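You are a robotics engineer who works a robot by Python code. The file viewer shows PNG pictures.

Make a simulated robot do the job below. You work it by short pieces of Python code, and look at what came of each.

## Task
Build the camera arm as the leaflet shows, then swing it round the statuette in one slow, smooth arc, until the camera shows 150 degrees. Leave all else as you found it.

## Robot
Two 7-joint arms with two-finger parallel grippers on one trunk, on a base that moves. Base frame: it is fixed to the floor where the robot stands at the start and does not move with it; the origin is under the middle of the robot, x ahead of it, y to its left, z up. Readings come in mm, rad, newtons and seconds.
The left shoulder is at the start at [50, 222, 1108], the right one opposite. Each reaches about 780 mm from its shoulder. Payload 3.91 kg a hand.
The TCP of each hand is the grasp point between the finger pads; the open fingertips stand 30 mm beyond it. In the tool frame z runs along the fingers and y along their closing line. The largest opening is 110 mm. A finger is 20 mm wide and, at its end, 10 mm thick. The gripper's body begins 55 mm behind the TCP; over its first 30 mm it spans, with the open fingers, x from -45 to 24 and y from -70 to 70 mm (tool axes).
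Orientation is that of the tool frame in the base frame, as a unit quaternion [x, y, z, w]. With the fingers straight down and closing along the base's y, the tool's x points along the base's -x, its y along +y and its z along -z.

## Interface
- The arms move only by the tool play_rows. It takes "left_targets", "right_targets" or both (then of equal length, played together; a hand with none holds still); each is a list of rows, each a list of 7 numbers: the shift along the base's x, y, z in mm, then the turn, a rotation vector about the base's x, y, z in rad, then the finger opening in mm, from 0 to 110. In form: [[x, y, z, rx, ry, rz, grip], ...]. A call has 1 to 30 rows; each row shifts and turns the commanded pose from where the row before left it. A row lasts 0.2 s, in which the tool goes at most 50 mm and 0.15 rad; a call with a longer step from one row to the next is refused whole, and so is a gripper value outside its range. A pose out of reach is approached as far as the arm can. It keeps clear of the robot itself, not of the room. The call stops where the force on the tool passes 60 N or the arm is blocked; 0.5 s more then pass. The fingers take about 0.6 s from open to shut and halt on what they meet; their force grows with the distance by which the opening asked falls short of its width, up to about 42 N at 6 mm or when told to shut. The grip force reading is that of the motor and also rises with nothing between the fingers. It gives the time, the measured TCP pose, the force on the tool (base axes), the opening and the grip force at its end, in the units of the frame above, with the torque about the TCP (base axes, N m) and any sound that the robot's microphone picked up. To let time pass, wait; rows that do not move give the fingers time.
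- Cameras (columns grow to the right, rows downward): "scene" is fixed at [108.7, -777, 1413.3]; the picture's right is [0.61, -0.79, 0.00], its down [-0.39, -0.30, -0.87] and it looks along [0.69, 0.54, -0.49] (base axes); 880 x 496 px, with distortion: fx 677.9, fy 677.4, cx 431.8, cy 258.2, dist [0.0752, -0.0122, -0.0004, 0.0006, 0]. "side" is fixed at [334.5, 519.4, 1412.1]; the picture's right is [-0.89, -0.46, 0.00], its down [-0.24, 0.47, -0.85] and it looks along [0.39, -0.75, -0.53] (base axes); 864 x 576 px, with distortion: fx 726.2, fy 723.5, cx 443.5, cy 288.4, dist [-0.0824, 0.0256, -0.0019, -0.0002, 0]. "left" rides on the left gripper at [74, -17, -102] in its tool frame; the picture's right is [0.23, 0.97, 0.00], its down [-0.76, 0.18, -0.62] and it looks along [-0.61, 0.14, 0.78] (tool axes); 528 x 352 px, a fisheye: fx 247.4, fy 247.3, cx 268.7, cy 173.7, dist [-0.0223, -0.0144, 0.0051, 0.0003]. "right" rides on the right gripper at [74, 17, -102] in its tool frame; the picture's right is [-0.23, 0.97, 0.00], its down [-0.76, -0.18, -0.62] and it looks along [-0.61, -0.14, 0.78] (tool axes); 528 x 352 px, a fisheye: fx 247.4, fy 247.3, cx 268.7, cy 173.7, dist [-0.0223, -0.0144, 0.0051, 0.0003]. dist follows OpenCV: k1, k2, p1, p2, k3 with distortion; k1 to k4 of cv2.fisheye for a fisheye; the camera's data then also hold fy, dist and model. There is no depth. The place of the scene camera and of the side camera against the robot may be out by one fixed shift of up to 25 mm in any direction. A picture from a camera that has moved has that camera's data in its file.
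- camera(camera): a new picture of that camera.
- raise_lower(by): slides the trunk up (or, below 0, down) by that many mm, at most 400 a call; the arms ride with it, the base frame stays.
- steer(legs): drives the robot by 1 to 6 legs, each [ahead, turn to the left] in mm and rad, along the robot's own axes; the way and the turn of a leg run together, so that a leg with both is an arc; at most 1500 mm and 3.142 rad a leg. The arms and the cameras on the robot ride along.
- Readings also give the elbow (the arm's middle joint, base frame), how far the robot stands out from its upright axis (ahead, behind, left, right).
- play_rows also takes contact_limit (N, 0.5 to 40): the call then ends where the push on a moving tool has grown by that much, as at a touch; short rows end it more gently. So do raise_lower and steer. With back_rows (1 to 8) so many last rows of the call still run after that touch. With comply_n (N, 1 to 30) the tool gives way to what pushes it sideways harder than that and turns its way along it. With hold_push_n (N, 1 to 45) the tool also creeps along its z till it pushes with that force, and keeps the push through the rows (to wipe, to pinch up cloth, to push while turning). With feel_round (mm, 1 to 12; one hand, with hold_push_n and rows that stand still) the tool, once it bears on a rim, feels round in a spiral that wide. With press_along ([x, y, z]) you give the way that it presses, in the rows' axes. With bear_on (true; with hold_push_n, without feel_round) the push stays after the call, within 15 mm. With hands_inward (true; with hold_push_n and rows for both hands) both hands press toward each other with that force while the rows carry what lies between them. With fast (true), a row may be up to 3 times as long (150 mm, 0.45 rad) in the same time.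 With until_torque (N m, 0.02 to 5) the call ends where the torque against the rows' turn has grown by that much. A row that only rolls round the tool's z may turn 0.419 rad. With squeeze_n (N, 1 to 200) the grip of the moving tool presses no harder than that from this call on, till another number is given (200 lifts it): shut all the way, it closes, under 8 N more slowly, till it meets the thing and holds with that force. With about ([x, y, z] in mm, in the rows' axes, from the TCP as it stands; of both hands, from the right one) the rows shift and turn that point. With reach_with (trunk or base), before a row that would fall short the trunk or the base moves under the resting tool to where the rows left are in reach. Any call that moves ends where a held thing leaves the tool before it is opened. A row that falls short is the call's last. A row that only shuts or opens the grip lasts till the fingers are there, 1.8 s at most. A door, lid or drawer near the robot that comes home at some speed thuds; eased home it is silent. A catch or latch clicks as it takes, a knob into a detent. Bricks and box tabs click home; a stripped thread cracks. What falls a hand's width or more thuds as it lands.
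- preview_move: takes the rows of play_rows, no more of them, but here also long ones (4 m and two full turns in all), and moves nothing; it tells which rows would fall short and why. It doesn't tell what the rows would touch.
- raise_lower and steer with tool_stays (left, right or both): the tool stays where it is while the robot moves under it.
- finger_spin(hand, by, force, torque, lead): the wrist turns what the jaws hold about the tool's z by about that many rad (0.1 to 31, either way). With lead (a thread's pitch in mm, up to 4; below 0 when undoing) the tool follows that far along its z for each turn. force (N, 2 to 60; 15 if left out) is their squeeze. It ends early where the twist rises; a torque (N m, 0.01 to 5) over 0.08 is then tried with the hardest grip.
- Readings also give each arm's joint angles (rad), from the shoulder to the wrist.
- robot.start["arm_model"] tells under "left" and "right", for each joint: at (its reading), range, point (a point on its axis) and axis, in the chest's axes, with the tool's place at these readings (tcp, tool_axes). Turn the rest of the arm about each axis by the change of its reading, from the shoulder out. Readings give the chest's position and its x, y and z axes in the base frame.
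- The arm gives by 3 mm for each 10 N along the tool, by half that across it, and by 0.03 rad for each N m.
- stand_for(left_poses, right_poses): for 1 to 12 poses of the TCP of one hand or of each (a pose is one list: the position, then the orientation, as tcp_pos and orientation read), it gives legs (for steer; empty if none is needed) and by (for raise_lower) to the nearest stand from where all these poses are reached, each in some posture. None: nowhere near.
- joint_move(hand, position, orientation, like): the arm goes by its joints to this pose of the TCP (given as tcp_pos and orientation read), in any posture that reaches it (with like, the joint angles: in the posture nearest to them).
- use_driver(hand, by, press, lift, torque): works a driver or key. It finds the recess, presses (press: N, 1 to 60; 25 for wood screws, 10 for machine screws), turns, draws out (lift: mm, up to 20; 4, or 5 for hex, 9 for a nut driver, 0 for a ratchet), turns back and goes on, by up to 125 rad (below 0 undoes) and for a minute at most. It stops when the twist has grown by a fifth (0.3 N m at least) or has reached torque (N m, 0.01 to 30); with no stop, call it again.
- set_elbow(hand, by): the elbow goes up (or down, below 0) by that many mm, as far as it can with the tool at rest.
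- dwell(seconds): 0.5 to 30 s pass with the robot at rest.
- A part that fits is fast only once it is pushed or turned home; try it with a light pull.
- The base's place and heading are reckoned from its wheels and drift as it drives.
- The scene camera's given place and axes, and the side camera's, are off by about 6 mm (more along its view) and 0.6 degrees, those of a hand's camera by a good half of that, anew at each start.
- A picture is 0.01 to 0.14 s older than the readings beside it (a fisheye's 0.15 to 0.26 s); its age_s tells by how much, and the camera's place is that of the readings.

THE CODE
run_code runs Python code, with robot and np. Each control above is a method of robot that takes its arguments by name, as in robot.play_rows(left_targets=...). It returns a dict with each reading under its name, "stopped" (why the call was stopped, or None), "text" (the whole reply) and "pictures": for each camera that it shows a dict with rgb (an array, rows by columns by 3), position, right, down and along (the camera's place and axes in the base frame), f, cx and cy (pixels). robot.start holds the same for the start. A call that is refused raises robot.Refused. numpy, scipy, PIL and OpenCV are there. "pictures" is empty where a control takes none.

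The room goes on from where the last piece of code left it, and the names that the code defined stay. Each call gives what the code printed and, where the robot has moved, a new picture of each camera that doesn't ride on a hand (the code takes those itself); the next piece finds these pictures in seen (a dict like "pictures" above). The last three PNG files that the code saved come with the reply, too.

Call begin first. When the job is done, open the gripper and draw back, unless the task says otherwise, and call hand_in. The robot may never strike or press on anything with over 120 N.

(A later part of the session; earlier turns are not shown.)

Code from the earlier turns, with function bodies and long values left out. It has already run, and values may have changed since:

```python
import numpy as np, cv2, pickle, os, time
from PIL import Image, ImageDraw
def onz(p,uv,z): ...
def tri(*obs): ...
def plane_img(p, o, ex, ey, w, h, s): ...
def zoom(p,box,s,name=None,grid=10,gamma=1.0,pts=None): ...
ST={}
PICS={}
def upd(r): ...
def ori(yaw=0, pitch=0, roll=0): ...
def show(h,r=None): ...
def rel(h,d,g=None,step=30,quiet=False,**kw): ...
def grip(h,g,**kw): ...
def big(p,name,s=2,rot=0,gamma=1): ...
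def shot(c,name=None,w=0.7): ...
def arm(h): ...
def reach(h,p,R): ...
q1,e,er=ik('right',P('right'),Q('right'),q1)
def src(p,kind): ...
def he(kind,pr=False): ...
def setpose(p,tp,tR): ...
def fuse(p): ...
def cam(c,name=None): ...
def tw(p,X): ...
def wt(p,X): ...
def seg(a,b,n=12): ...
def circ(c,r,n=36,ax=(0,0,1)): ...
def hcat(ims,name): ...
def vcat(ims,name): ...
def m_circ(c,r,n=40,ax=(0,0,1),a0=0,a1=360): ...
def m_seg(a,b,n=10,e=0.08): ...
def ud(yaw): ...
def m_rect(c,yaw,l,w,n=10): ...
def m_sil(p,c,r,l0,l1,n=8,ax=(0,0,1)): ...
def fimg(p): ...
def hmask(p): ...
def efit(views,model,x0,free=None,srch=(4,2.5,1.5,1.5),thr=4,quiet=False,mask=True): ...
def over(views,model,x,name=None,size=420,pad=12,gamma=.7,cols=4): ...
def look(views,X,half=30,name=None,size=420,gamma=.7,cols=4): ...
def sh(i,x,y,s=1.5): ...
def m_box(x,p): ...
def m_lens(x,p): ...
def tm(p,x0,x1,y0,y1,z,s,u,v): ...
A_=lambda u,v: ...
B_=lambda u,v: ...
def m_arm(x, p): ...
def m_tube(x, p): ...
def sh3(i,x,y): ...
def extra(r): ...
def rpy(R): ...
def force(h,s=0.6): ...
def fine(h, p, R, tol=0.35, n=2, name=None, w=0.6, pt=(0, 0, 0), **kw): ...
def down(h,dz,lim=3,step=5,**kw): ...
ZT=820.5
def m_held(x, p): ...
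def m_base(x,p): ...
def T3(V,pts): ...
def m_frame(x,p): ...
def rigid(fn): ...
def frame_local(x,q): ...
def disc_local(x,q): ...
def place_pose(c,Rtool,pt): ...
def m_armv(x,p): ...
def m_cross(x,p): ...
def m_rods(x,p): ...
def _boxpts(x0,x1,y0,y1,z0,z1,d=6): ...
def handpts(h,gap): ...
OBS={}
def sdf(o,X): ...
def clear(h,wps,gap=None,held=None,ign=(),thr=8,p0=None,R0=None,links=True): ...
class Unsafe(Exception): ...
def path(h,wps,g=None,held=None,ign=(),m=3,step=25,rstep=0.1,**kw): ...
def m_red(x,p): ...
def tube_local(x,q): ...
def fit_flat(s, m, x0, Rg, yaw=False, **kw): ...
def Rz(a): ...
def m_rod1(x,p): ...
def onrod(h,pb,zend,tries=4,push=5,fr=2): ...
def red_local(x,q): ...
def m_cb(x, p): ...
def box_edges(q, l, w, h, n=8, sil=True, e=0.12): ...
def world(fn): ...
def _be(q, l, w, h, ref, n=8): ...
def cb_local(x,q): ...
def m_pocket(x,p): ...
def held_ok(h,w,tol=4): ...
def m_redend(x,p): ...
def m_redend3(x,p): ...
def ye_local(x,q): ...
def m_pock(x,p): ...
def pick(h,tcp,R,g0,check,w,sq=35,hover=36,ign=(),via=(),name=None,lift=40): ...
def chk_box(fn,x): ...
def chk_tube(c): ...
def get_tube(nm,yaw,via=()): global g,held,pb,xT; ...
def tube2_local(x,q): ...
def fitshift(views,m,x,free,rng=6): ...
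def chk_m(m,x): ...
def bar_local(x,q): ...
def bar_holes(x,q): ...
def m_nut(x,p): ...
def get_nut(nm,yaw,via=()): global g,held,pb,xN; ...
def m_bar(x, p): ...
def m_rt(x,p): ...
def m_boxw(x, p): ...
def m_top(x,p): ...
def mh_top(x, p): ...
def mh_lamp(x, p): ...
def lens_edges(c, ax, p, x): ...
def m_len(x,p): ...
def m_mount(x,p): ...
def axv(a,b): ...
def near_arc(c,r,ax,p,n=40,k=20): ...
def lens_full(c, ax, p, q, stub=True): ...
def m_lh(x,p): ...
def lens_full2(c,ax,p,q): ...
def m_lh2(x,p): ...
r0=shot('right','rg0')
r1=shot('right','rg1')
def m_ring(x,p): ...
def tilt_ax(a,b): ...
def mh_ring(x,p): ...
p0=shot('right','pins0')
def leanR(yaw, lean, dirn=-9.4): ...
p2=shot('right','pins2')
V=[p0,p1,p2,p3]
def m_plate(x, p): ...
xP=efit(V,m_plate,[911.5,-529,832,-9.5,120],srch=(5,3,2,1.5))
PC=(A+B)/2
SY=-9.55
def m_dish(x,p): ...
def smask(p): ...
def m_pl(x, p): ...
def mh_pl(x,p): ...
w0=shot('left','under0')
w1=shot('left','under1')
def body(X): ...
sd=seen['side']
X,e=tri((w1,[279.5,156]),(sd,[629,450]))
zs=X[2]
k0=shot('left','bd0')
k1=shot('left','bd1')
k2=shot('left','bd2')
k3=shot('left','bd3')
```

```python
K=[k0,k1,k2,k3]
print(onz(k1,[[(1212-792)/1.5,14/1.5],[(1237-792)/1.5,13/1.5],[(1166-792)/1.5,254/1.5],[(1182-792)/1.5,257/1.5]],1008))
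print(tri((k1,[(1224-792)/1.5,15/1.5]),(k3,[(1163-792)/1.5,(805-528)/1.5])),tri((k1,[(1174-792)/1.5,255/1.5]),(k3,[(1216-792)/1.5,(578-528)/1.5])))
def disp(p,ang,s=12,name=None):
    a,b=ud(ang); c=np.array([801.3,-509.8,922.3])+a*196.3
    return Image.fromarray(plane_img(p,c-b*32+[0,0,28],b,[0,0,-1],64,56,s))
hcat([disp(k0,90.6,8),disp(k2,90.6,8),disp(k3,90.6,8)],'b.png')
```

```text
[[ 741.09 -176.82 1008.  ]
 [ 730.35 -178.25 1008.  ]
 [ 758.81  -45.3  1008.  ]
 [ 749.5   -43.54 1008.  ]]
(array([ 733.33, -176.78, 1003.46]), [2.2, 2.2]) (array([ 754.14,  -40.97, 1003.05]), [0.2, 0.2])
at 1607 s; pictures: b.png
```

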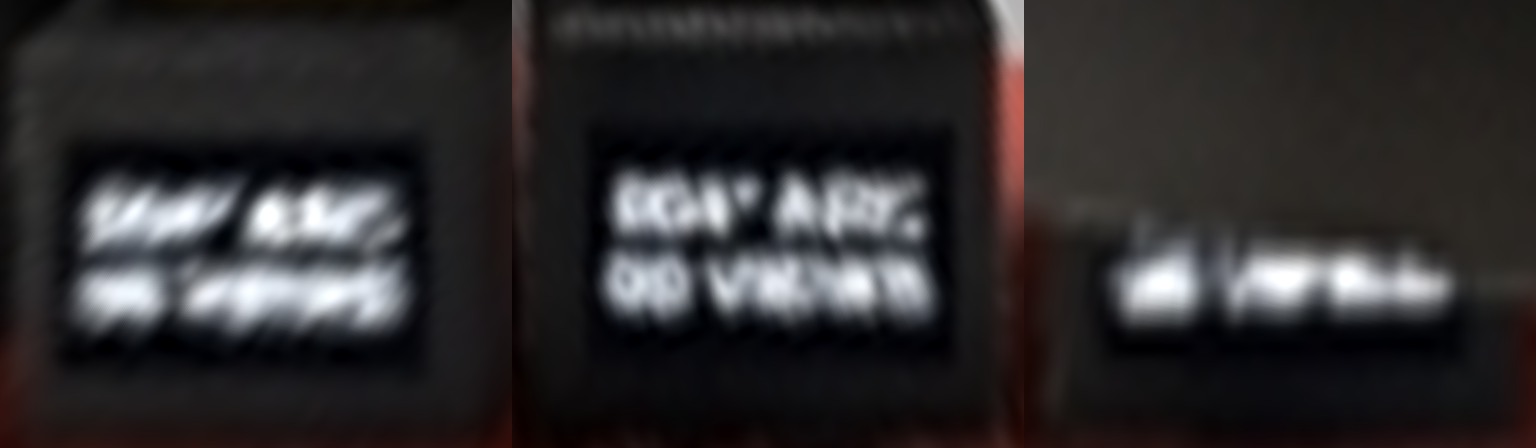

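```python
def m_bt(x,p): return m_rect(x[:3],x[3],x[4],x[5],n=14)
xBD=efit(K,m_bt,[743.7,-109,1003.3,81.3,138,11],srch=(4,3,2,1.5,1.2))
over(K,m_bt,xBD,'a.png',size=640,gamma=.6,cols=2)
look([k0,k2,r0,r1],[744,-109,828],90,'b.png',size=640,gamma=.45,cols=2)
```

```text
fit [ 741.49 -108.71 1003.86   79.22  139.68   10.43] n 171 / 224 mad 0.30
at 1607 s; pictures: a.png, b.png
```

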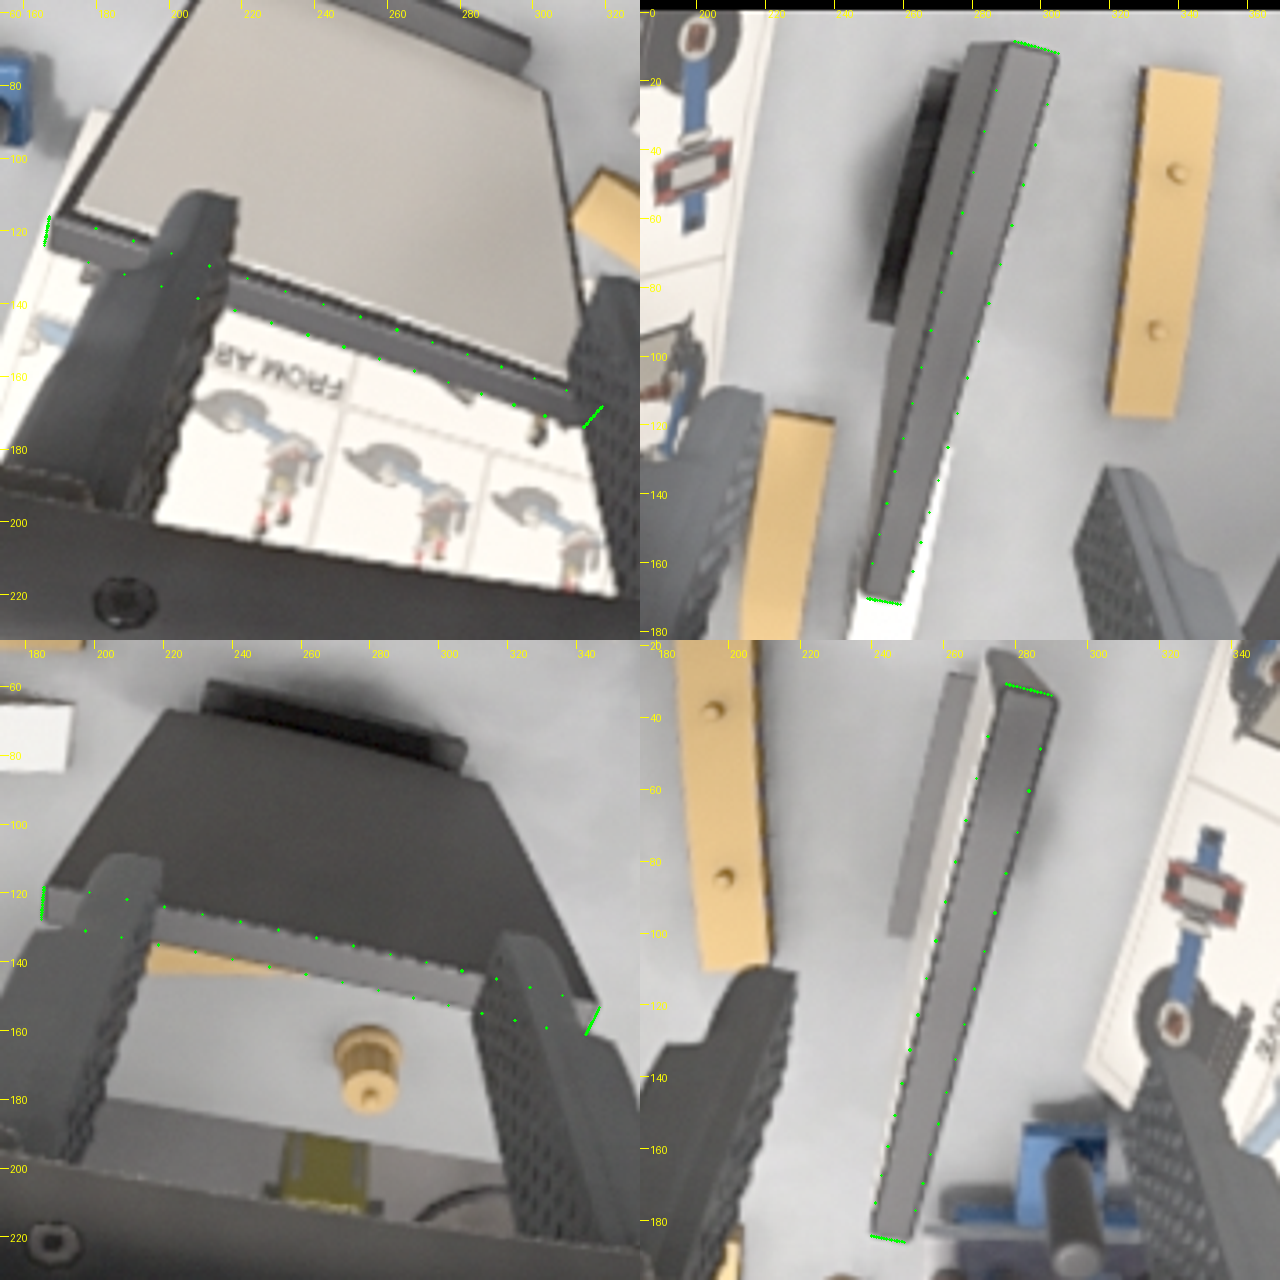

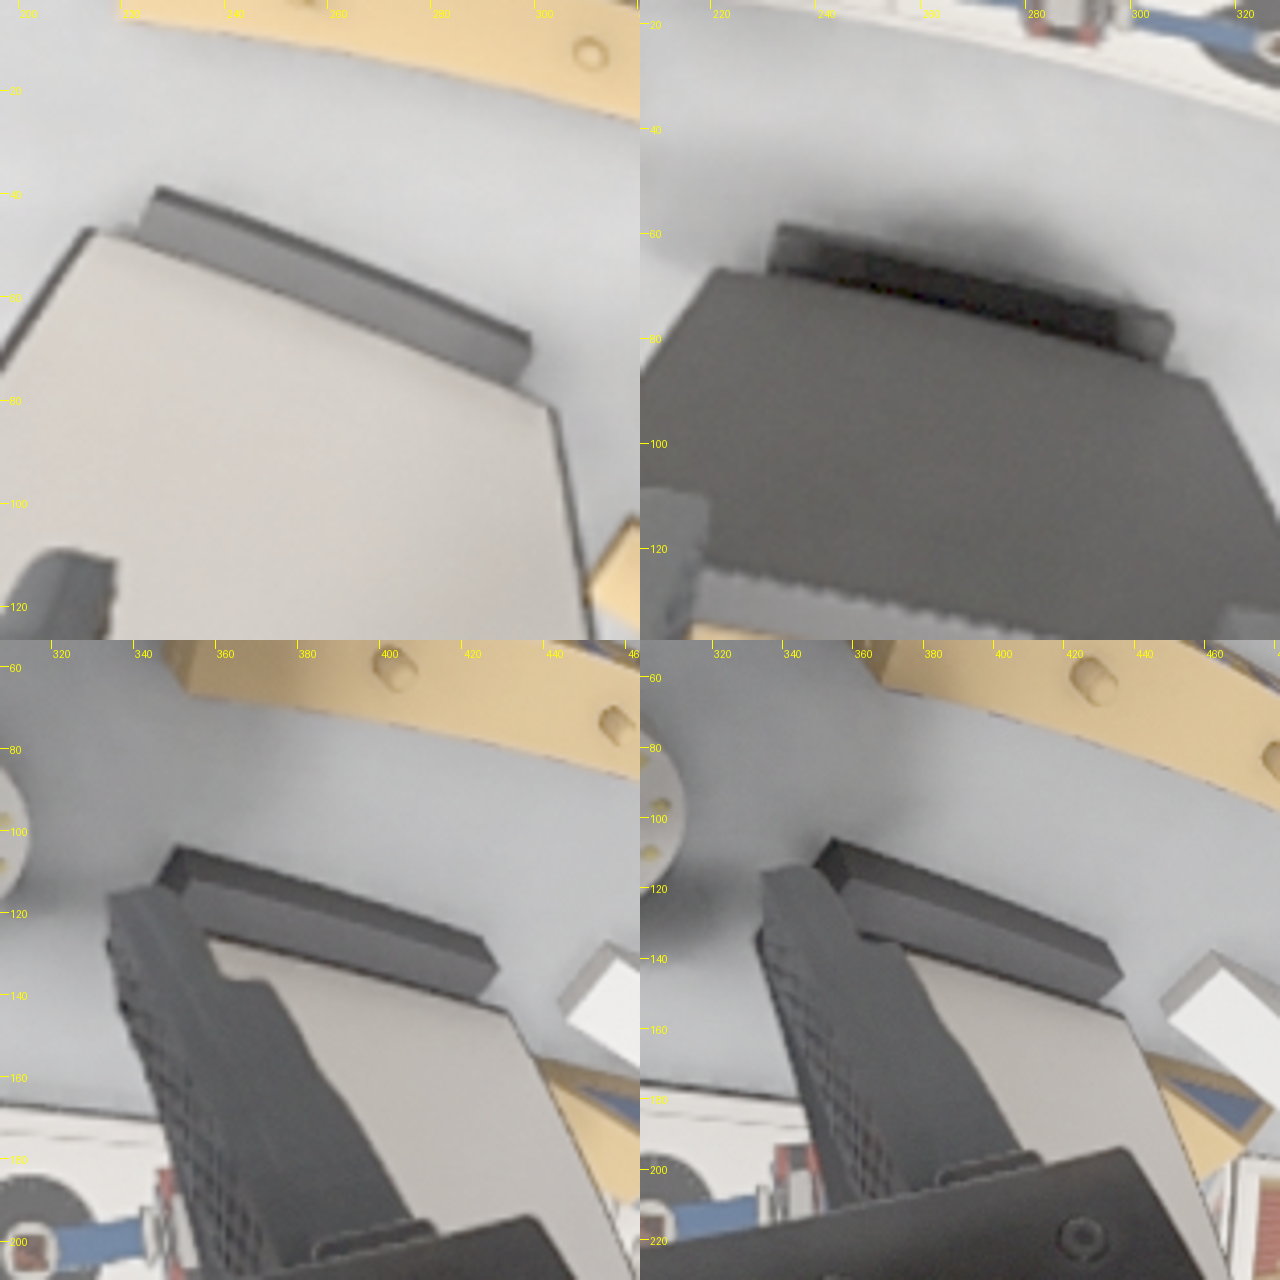

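```python
def m_foot(x,p): # cx,cy,ztop,yaw,l,w
    uu,vv=ud(x[3]); c=np.array(x[:3]); sg=np.sign((p['position']-c)@vv); e=c+vv*sg*x[5]/2; b=e.copy(); b[2]=ZT
    return np.concatenate([m_seg(e-uu*x[4]/2,e+uu*x[4]/2,12),m_seg(b-uu*x[4]/2,b+uu*x[4]/2,12)]+[m_seg(e+uu*k*x[4]/2,e+uu*k*x[4]/2-vv*sg*10,5) for k in(1,-1)])
xF=efit([k0,k2,r0,r1],m_foot,[741.5,-108.7,836.5,79.2,110,40],srch=(4,3,2,1.5,1.2)); over([k0,k2,r0,r1],m_foot,xF,'a.png',size=420,gamma=.5)
nS,tS=ud(SY)
def m_wl(x,p):
    uu,vv=ud(x[1]); c=np.array([*PC[:2],ZT])+uu*x[0]; return m_seg(c-vv*170,c+vv*200,40)
xW=efit(V,m_wl,[58,SY],srch=(8,5,3,2)); over(V,m_wl,xW,'b.png',size=420,gamma=.7)
```

```text
fit [ 742.38 -108.81  834.54   79.25  111.51   35.47] n 126 / 136 mad 0.24
fit [61.49 -9.54] n 134 / 160 mad 0.24
at 1607 s; pictures: a.png, b.png
```

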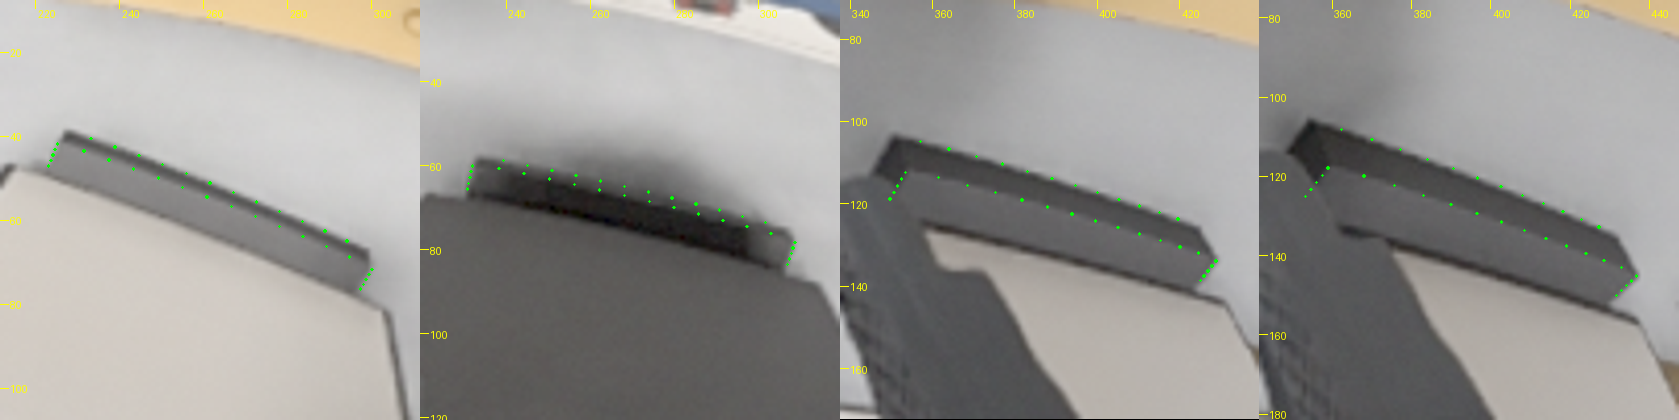

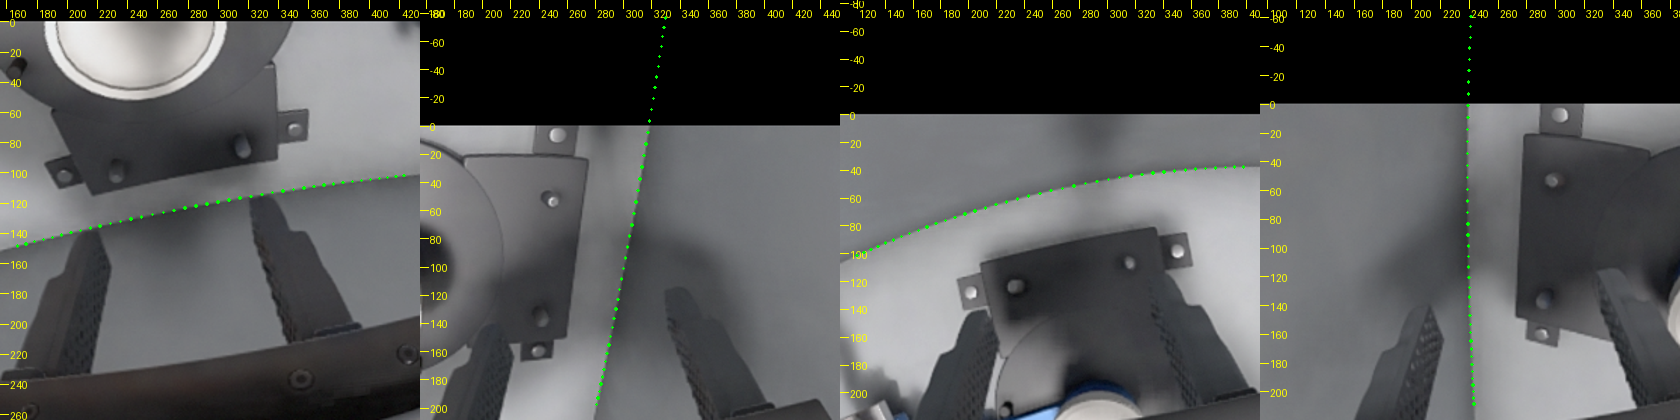

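```python
Cn,e=tri((p0,[96.8,168.5]),(p2,[483,43.5]),(PICS['ho_l0'],[195,27])); print('table corner',Cn,e,(Cn[:2]-PC[:2])@nS[:2])
def m_ve(x,p): return m_seg([x[0],x[1],830],[x[0],x[1],1150],40)
VV=[p0,p2,PICS['ho_l0'],PICS['bar_a'],PICS['bar_up']]
xe=efit(VV,m_ve,Cn[:2],srch=(6,4,3,2)); print('panel edge',(xe-PC[:2])@nS[:2])
over(VV,m_ve,xe,'a.png',size=330,gamma=.7,cols=5)
look([PICS['ho_r1'],PICS['ho_l1']],[0,0,0],1,None) if False else None
print(PICS['handview']['cam'],PICS['handview2']['cam'])
big(PICS['handview'],'b.png'); 
```

```text
table corner [ 908.79 -808.23  816.22] [4.1, 3.3, 6.0] 60.33628480252343
fit [ 910.22 -805.93] n 26 / 200 mad 0.08
panel edge 61.36338447306259
left left
at 1607 s; pictures: a.png, b.png
```

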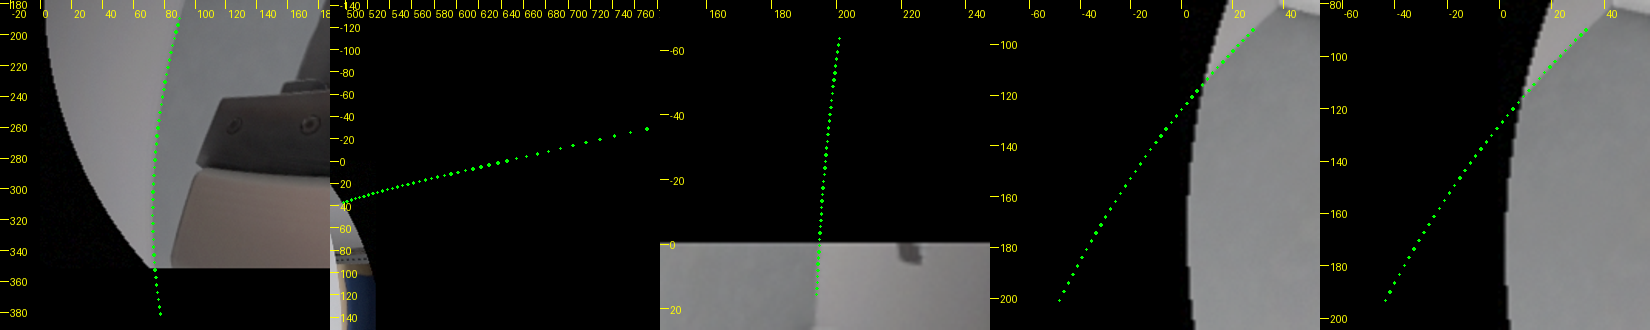

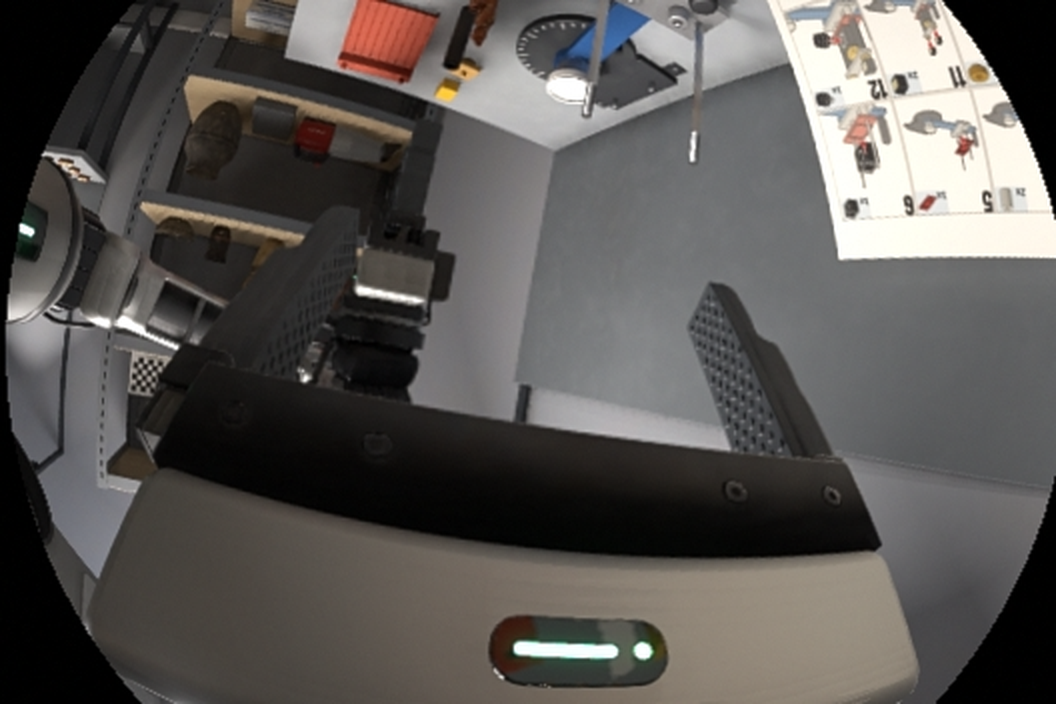

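```python
OBS['wall']=('box',*(PC[:2]+nS[:2]*(61.4+50)),SY,100,3000,1600)
OBS['screen']=('box',741.8,-108.7,79.2,140,12,1004); OBS['foot']=('box',742.4,-108.8,79.2,112,36,835)
path('left',[(np.array([700,-50,1095.]),ori(170,0)),(np.array([600,60,1095.]),ori(80,0))],g=60)
r=upd(robot.steer(legs=[[0,0.15]],contact_limit=15)); extra(r); print(r['stopped'],ST['robot x, y, heading']); arm('right'); show('right'); show('left')
```

```text
left at [ 600.7   59.3 1096.8] [ 0.16  0.01 80.18] elbow [412.3, 270.8, 1226.5] chest z 1209.0
None [293.2, -237.4, -0.014]
right q [1.719, 1.159, -1.548, 1.855, -1.468, 1.71, -1.557] elbow [475.4, -726.4, 1228.9] chest [294.0, -238.3, 1209.0] base [293.2, -237.4, -0.014]
right p [ 704.1 -560.7 1081.4] rpy [ -0.41   0.06 -51.18] F [0.0, 0.8, -0.1] T [-0.01, 0.0, -0.01] gap 60.7 gf 0.0 t 1615.6 
left p [ 551.9  103.7 1096.9] rpy [ 0.    0.   88.95] F [0.0, -0.3, 0.8] T [0.03, -0.02, 0.01] gap 59.6 gf 0.1 t 1615.6
at 1616 s; pictures: scene, side
```

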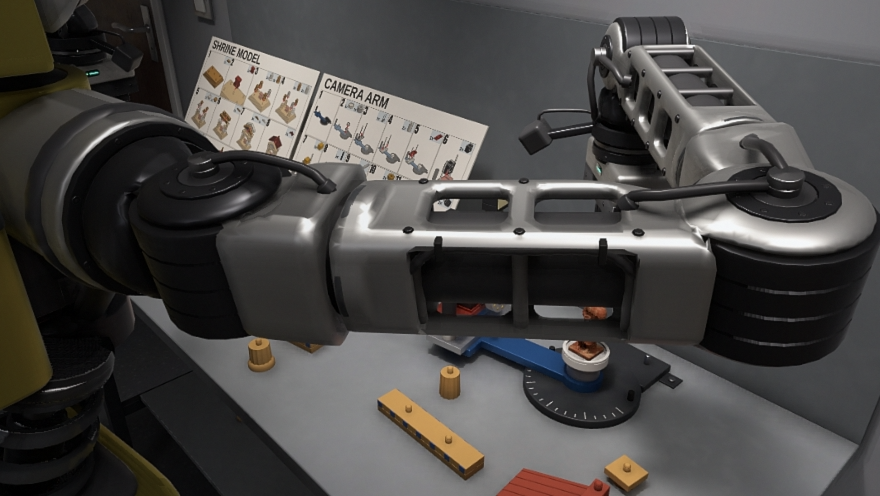

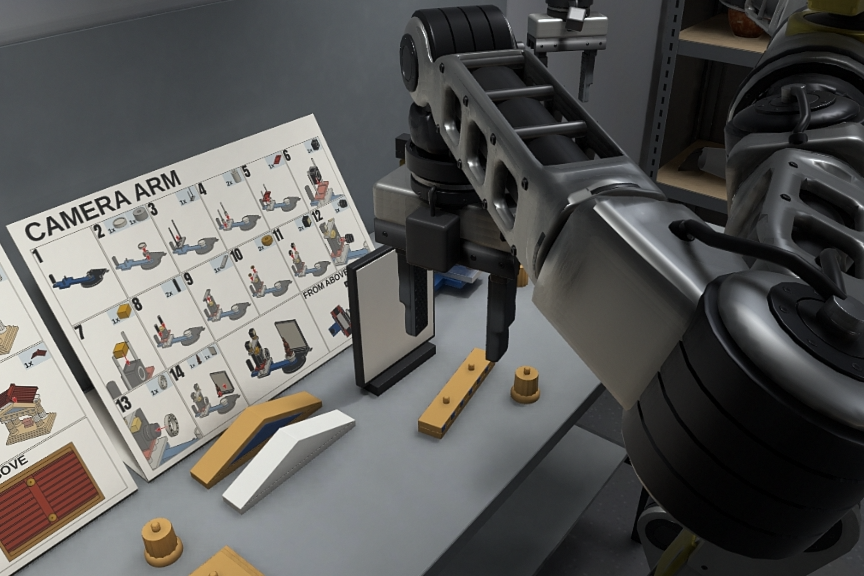

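```python
Rt=leanR(-90+SY,3,SY)
path('right',[(np.array([780,-560,1070.]),leanR(-90,10,SY)),(np.array([875,-545,1000.]),leanR(-99.5,14,SY))],g=50)
q0=shot('right','pl0')
path('right',[(np.array([880,-535,960.]),leanR(-99.5,16,SY))],g=50)
q1=shot('right','pl1')
xP2=efit([q0,q1],m_plate,xP,free=[0,1,3],srch=(7,5,3,2,1.5)); over([q0,q1],m_plate,xP2,'a.png',gamma=.6,size=600); print(xP2-xP)
for z in(0,30): print(reach('right',place_pose([*PC[:2],831+z],Rt,[0,0,185]),Rt))
```

```text
close: {('finger', 'statue'): (4.2, [848.0, -549.0, 1020.0])}
right at [ 874.5 -545.8 1000.6] [ 14.11  -0.08 -99.25] elbow [564.7, -654.6, 1200.7] chest z 1208.8
  close: {('finger', 'statue'): (1.6, [880.0, -535.0, 960.0])}
Traceback (most recent call last):
  File "code183", line 4, in <module>
    path('right',[(np.array([880,-535,960.]),leanR(-99.5,16,SY))],g=50)
    ~~~~^^^^^^^^^^^^^^^^^^^^^^^^^^^^^^^^^^^^^^^^^^^^^^^^^^^^^^^^^^^^^^^
Unsafe: too close
at 1619 s; pictures: scene, side
```

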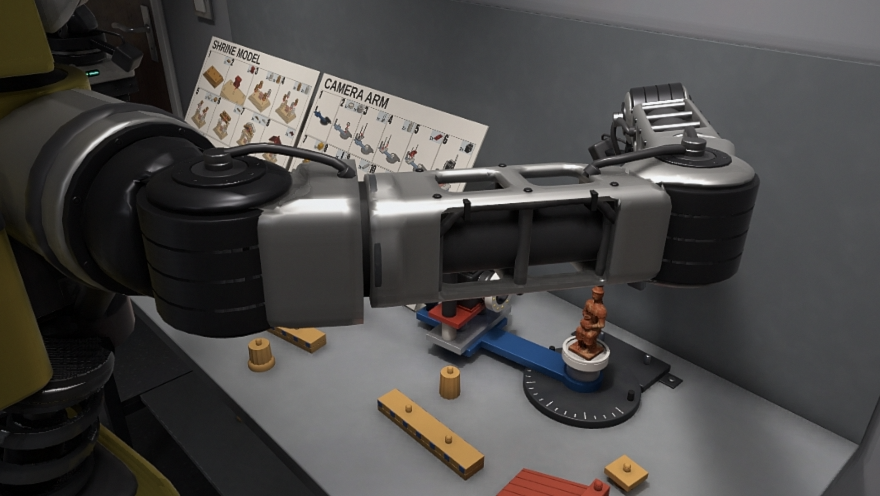

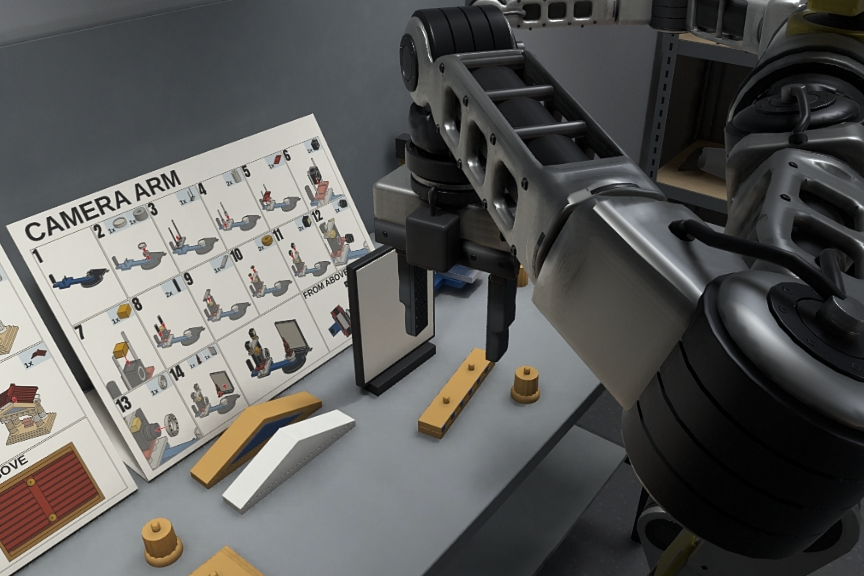

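```python
path('right',[(np.array([878,-535,1040.]),leanR(-99.5,8,SY))],g=30)
q1=shot('right','pl1')
xP2=efit([q0,q1],m_plate,xP,free=[0,1,3],srch=(7,5,3,2,1.5)); over([q0,q1],m_plate,xP2,'a.png',gamma=.6,size=600); print(xP2-xP)
for z in(0,30): print(reach('right',place_pose([*PC[:2],831+z],Rt,[0,0,185]),Rt))
```

```text
right at [ 878.1 -533.6 1038.9] [  7.71   0.25 -99.74] elbow [583.0, -631.8, 1217.2] chest z 1208.8
fit [ 917.37 -530.47  830.85  -10.15  119.96] n 62 / 64 mad 0.45
[ 0.51 -1.71  0.   -0.6   0.  ]
(True, 'every row is in reach')
(True, 'every row is in reach')
at 1621 s; pictures: scene, side, a.png
```

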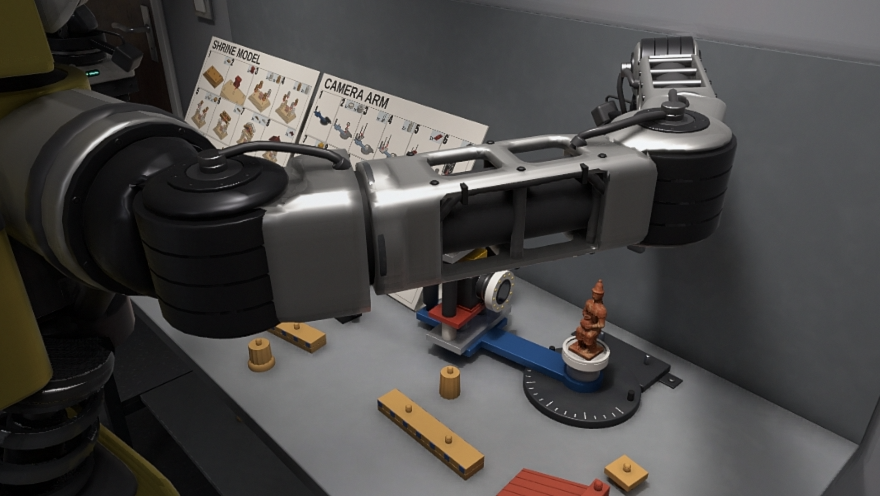

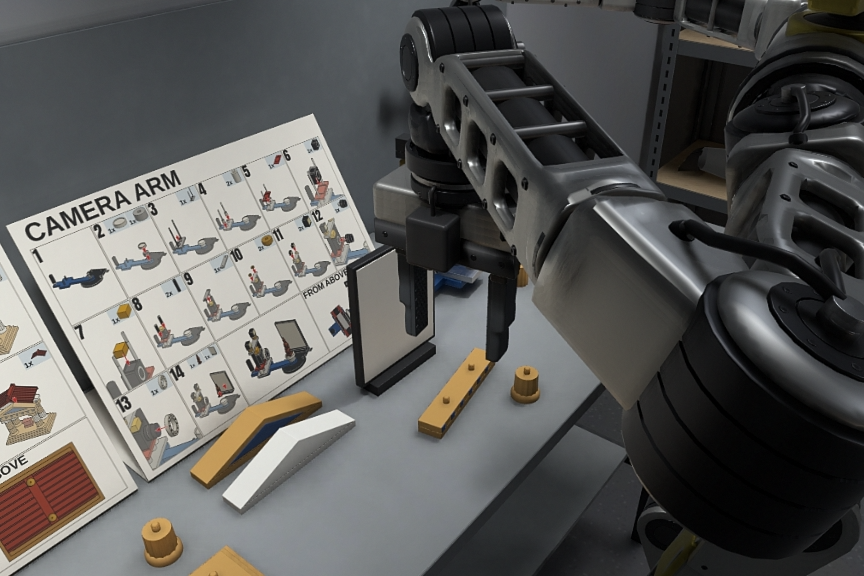

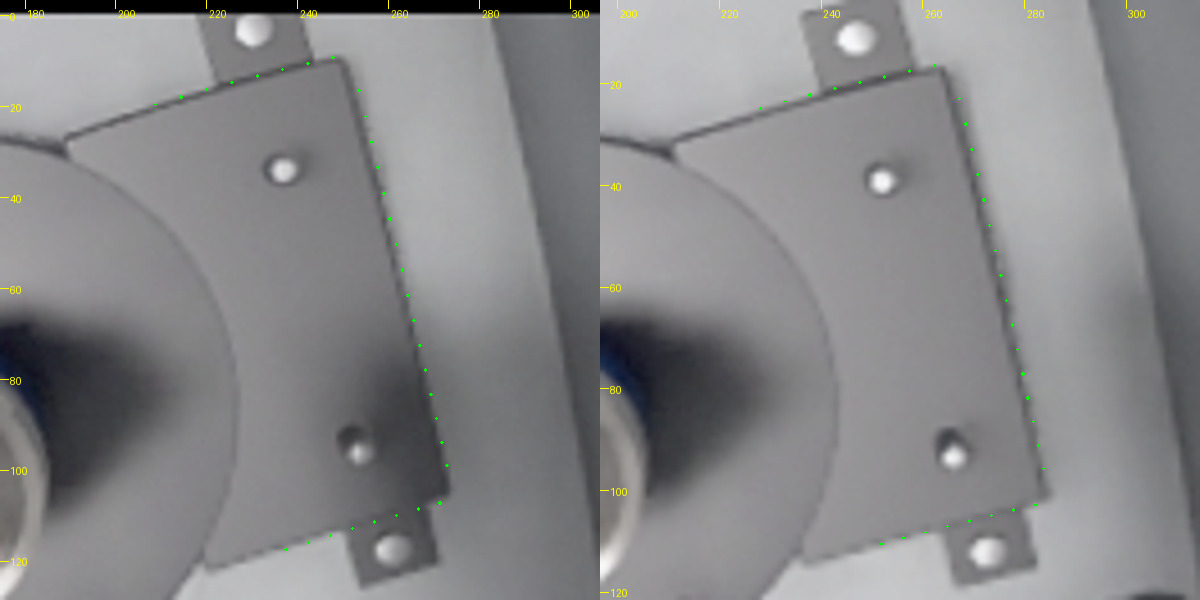

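```python
A0=onz(q0,[236.8,33.9],845.8); B0=onz(q0,[253.4,96.2],845.8); A1=onz(q1,[252.0,39.2],845.8); B1=onz(q1,[266.1,93.3],845.8); print(A0,A1,B0,B1)
PA2=(A0+A1)/2; PB2=(B0+B1)/2; PC2=(PA2+PB2)/2; print(PC2,np.degrees(np.arctan2(*(PA2-PB2)[[1,0]])),np.linalg.norm(PA2-PB2))
R=ori(-90+79.2-90,0)
path('right',[(np.array([860,-540,1090.]),leanR(-99.5,5,SY)),(np.array([720,-450,1110.]),ori(-100,0)),(np.array([690,-250,1110.]),ori(-100,0)),(np.array([742,-110,1065.]),R)],g=36,m=8)
k4=shot('right','bd4'); arm('right')
xBD2=efit([k4],m_bt,xBD,free=[0,1,3],srch=(7,5,3,2,1.5,1.2)); over([k4],m_bt,xBD2,'a.png',gamma=.6,size=800,pad=30)
```

```text
[ 900.77 -490.56  845.8 ] [ 900.55 -491.39  845.8 ] [ 888.45 -561.04  845.8 ] [ 888.59 -561.96  845.8 ]
[ 894.59 -526.24  845.8 ] 80.23490481773663 71.55495161584847
right at [ 743.8 -111.5 1065.8] [  -0.15   -0.18 -100.55] elbow [622.0, -372.2, 1242.8] chest z 1208.8
right q [1.691, -0.246, -1.573, 0.969, -1.457, 1.613, -0.182] elbow [623.4, -371.9, 1245.2] chest [294.0, -238.4, 1208.8] base [293.2, -237.4, -0.016]
fit [ 741.64 -110.54 1003.86   79.04  139.68   10.43] n 56 / 56 mad 0.43
at 1627 s; pictures: scene, side, a.png
```

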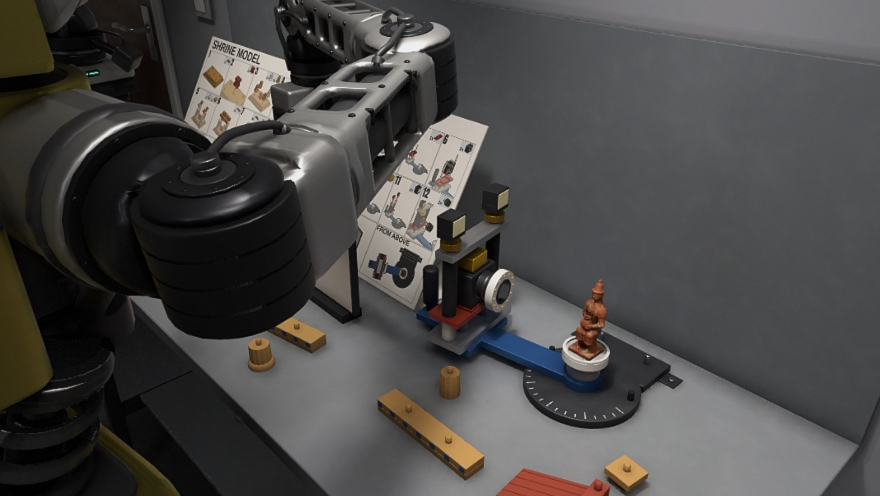

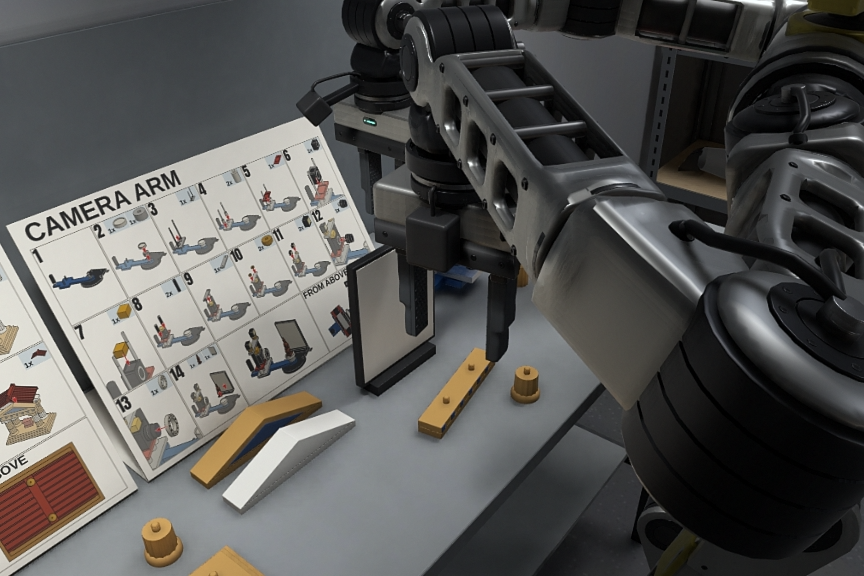

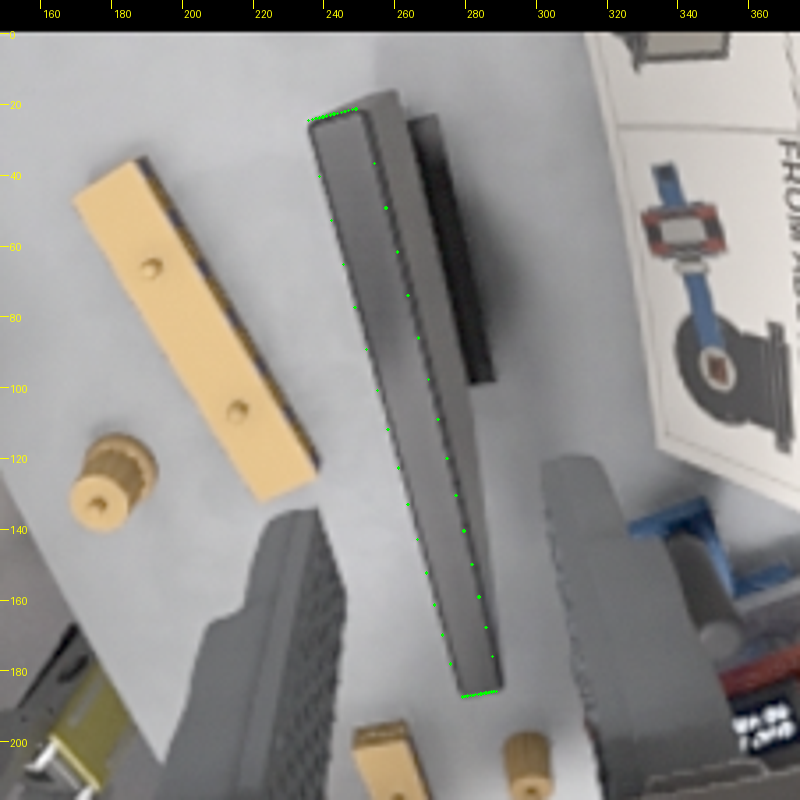

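```python
R=ori(xBD2[3]-180,0); C=np.array([xBD2[0]+0.3,xBD2[1],1004.])
s=fine('right',C+[0,0,38],R,n=2)
r=down('right',s['T'][2]-C[2],lim=2,step=3,quiet=True); print(r['stopped'])
s=fine('right',C,R,n=1,tol=0.5,name='bd_pre')
y=efit([s],m_bt,xBD2,free=[0,1,3],srch=(3,2,1.5,1.2)); print(wt(s,y[:3]))
def m_foot2(x,p): # top back edge and ends only
    uu,vv=ud(x[3]); c=np.array(x[:3]); sg=np.sign((p['position']-c)@vv); e=c+vv*sg*x[5]/2
    return np.concatenate([m_seg(e-uu*x[4]/2,e+uu*x[4]/2,16)]+[m_seg(e+uu*k*x[4]/2,e+uu*k*x[4]/2-vv*sg*8,6) for k in(1,-1)])
xF2=xF.copy(); xF2[:2]+=xBD2[:2]-xBD[:2]; xF2[3]=xBD2[3]
yF=efit([s],m_foot2,xF2,free=[0,1],srch=(3,2,1.5,1.2)); over([s],m_foot2,yF,'a.png',size=700,pad=30,gamma=.5)
if r['stopped'] or np.abs(y-xBD2).max()>2.5: raise Unsafe('check')
grip('right',0,squeeze_n=42); held_ok('right',11)
g=shot('right','g_bd'); yF1=efit([g],m_foot2,yF,free=[0,1],srch=(3,2,1.5,1.2))
rel('right',[0,0,40],step=6,quiet=True); held_ok('right',11); OBS.pop('screen'); OBS.pop('foot')
s=shot('right','h_bd'); print(force('right',1)); big(s,'b.png',gamma=.7)
```

```text
fine err [ 0.42 -1.69  0.54] [ 0.09 -0.03  0.12]
None
fine err [0.86 0.41 0.65] [ 0.07 -0.06  0.13]
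fit [ 741.71 -109.82 1003.86   79.21  139.68   10.43] n 34 / 56 mad 0.29
[ 1.23  0.4  -0.52]
fit [ 742.18 -109.25  834.54   79.04  111.51   35.47] n 28 / 28 mad 0.31
right p [ 741.  -111.3 1003.3] rpy [   0.      0.   -100.55] F [0.4, 0.0, 0.1] T [-0.1, 0.01, 0.03] gap 11.7 gf 42.1 t 1635.5 
fit [ 742.29 -109.29  834.54   79.04  111.51   35.47] n 28 / 28 mad 0.27
(array([ 0.2,  0.2, -3.2]), array([ 0.01,  0.01, -0.03]))
at 1640 s; pictures: scene, side, a.png, b.png
```

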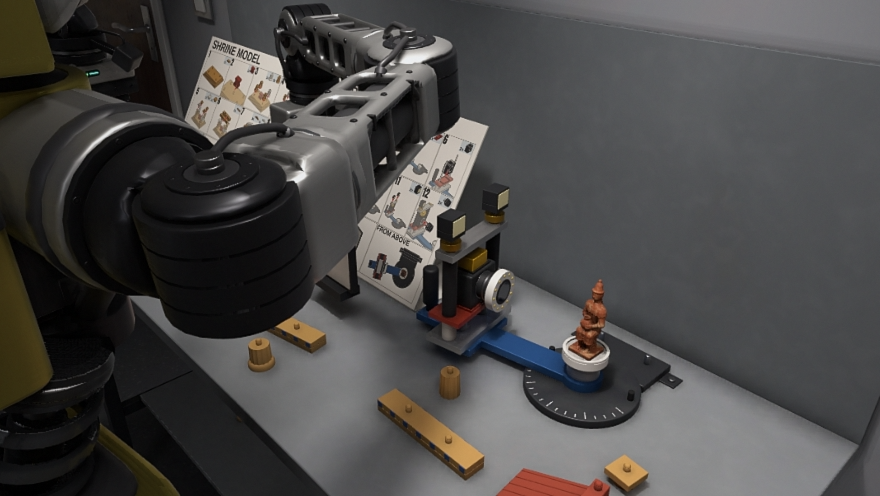

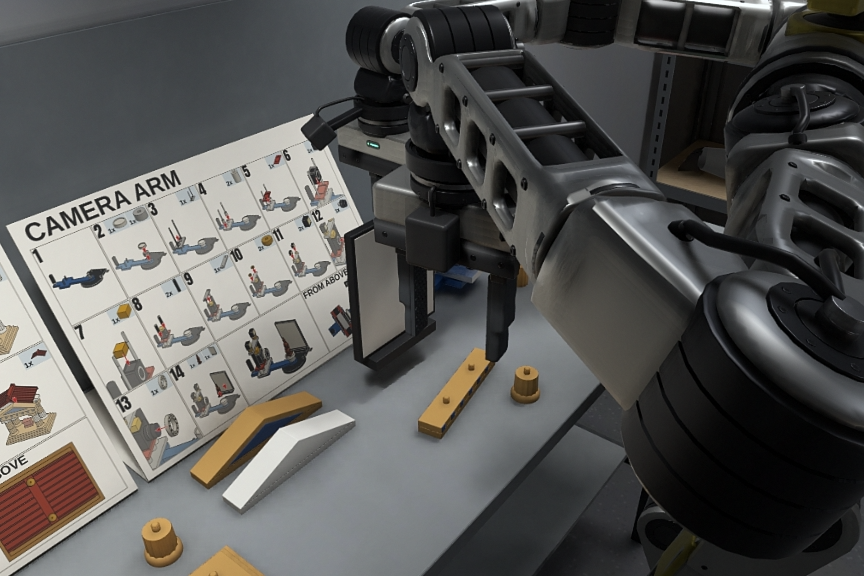

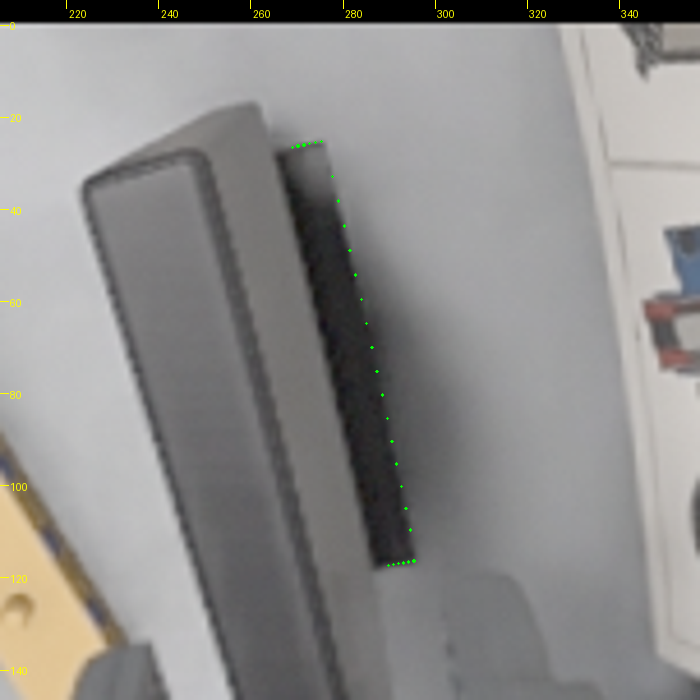

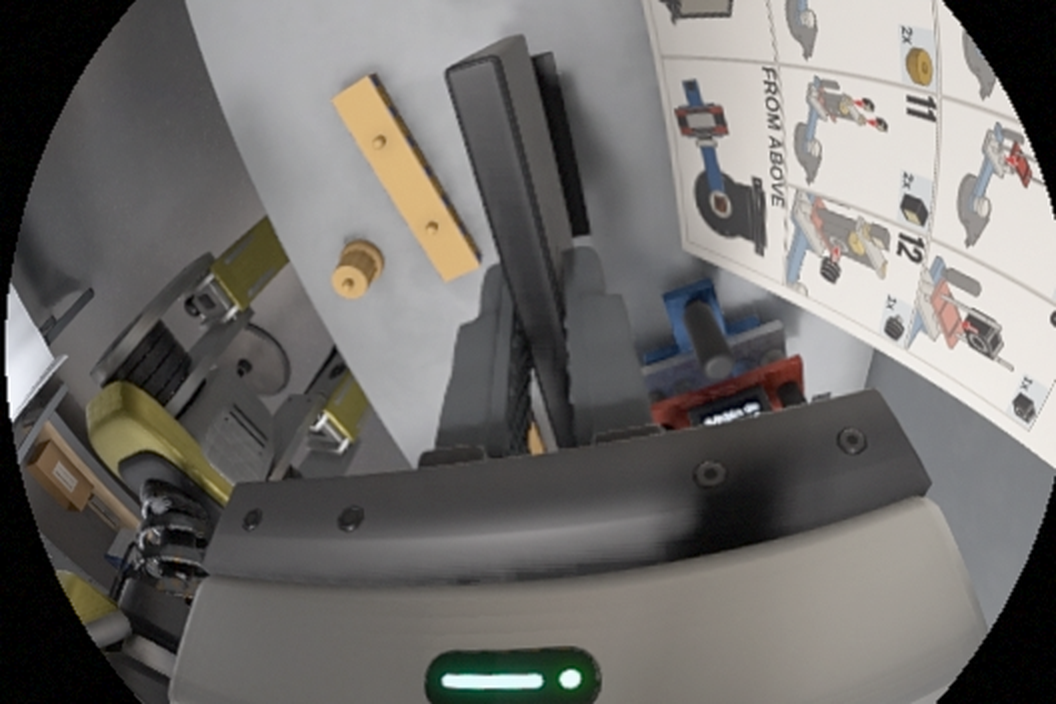

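```python
def in_hand(model,g):
    def f(x,p):
        M=model(x,g); return np.c_[tw(p,wt(g,M[:,:3])),(p['R']*g['R'].inv()).apply(M[:,3:])]
    return f
mh_foot=in_hand(m_foot2,g); gB=g
yH=efit([s],mh_foot,yF1,free=[0,1,3],srch=(3,2,1.5,1.2))
pb=wt(g,[yH[0],yH[1],ZT]); print(pb)
held=np.array([[x_,0,z_,7] for x_ in np.arange(-66,67,11) for z_ in np.arange(5,175,12)]+[[x_,y_,177,7] for x_ in np.arange(-50,51,10) for y_ in(-12,12)])
R0=ori(-100,0); R4=leanR(-99.7,5,SY)
W=[(np.array([720,-110,1075.]),R0),(np.array([645,-170,1085.]),R0),(np.array([640,-420,1090.]),R0),(np.array([680,-645,1090.]),R0),(np.array([800,-655,1085.]),leanR(-99.7,3,SY)),(place_pose(np.array([*PC2[:2],885])-tS*120-nS*6,R4,pb),R4)]
path('right',W,held=held,m=10,step=18)
held_ok('right',11); s=shot('right','bd_c1'); arm('right'); big(s,'a.png',gamma=.7)
yH2=efit([s],mh_foot,yH,free=[0,1,3],srch=(3,2,1.5,1.2))
```

```text
fit [ 742.1  -109.42  834.54   79.13  111.51   35.47] n 28 / 28 mad 0.22
[  2.01   0.3  183.25]
Traceback (most recent call last):
  File "code187", line 11, in <module>
    path('right',W,held=held,m=10,step=18)
    ~~~~^^^^^^^^^^^^^^^^^^^^^^^^^^^^^^^^^^
Unsafe: too close
at 1640 s; pictures: none, as the robot has not moved
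```

```python
print(clear('right',W,held=held,thr=20))
path('right',W,held=held,m=7.9,step=18)
held_ok('right',11); s=shot('right','bd_c1'); arm('right'); big(s,'a.png',gamma=.7)
yH2=efit([s],mh_foot,yH,free=[0,1,3],srch=(3,2,1.5,1.2))
```

```text
20
right at [ 851.5 -644.6 1065.8] [   4.93    0.36 -100.14] elbow [549.3, -674.3, 1222.9] chest z 1211.7
right q [1.62, 0.848, -1.496, 1.04, -1.625, 1.6, -1.216] elbow [549.3, -674.3, 1222.9] chest [294.6, -238.9, 1211.7] base [293.2, -237.4, -0.016]
fit [ 741.86 -109.59  834.54   79.16  111.51   35.47] n 28 / 28 mad 0.13
at 1651 s; pictures: scene, side, a.png
```

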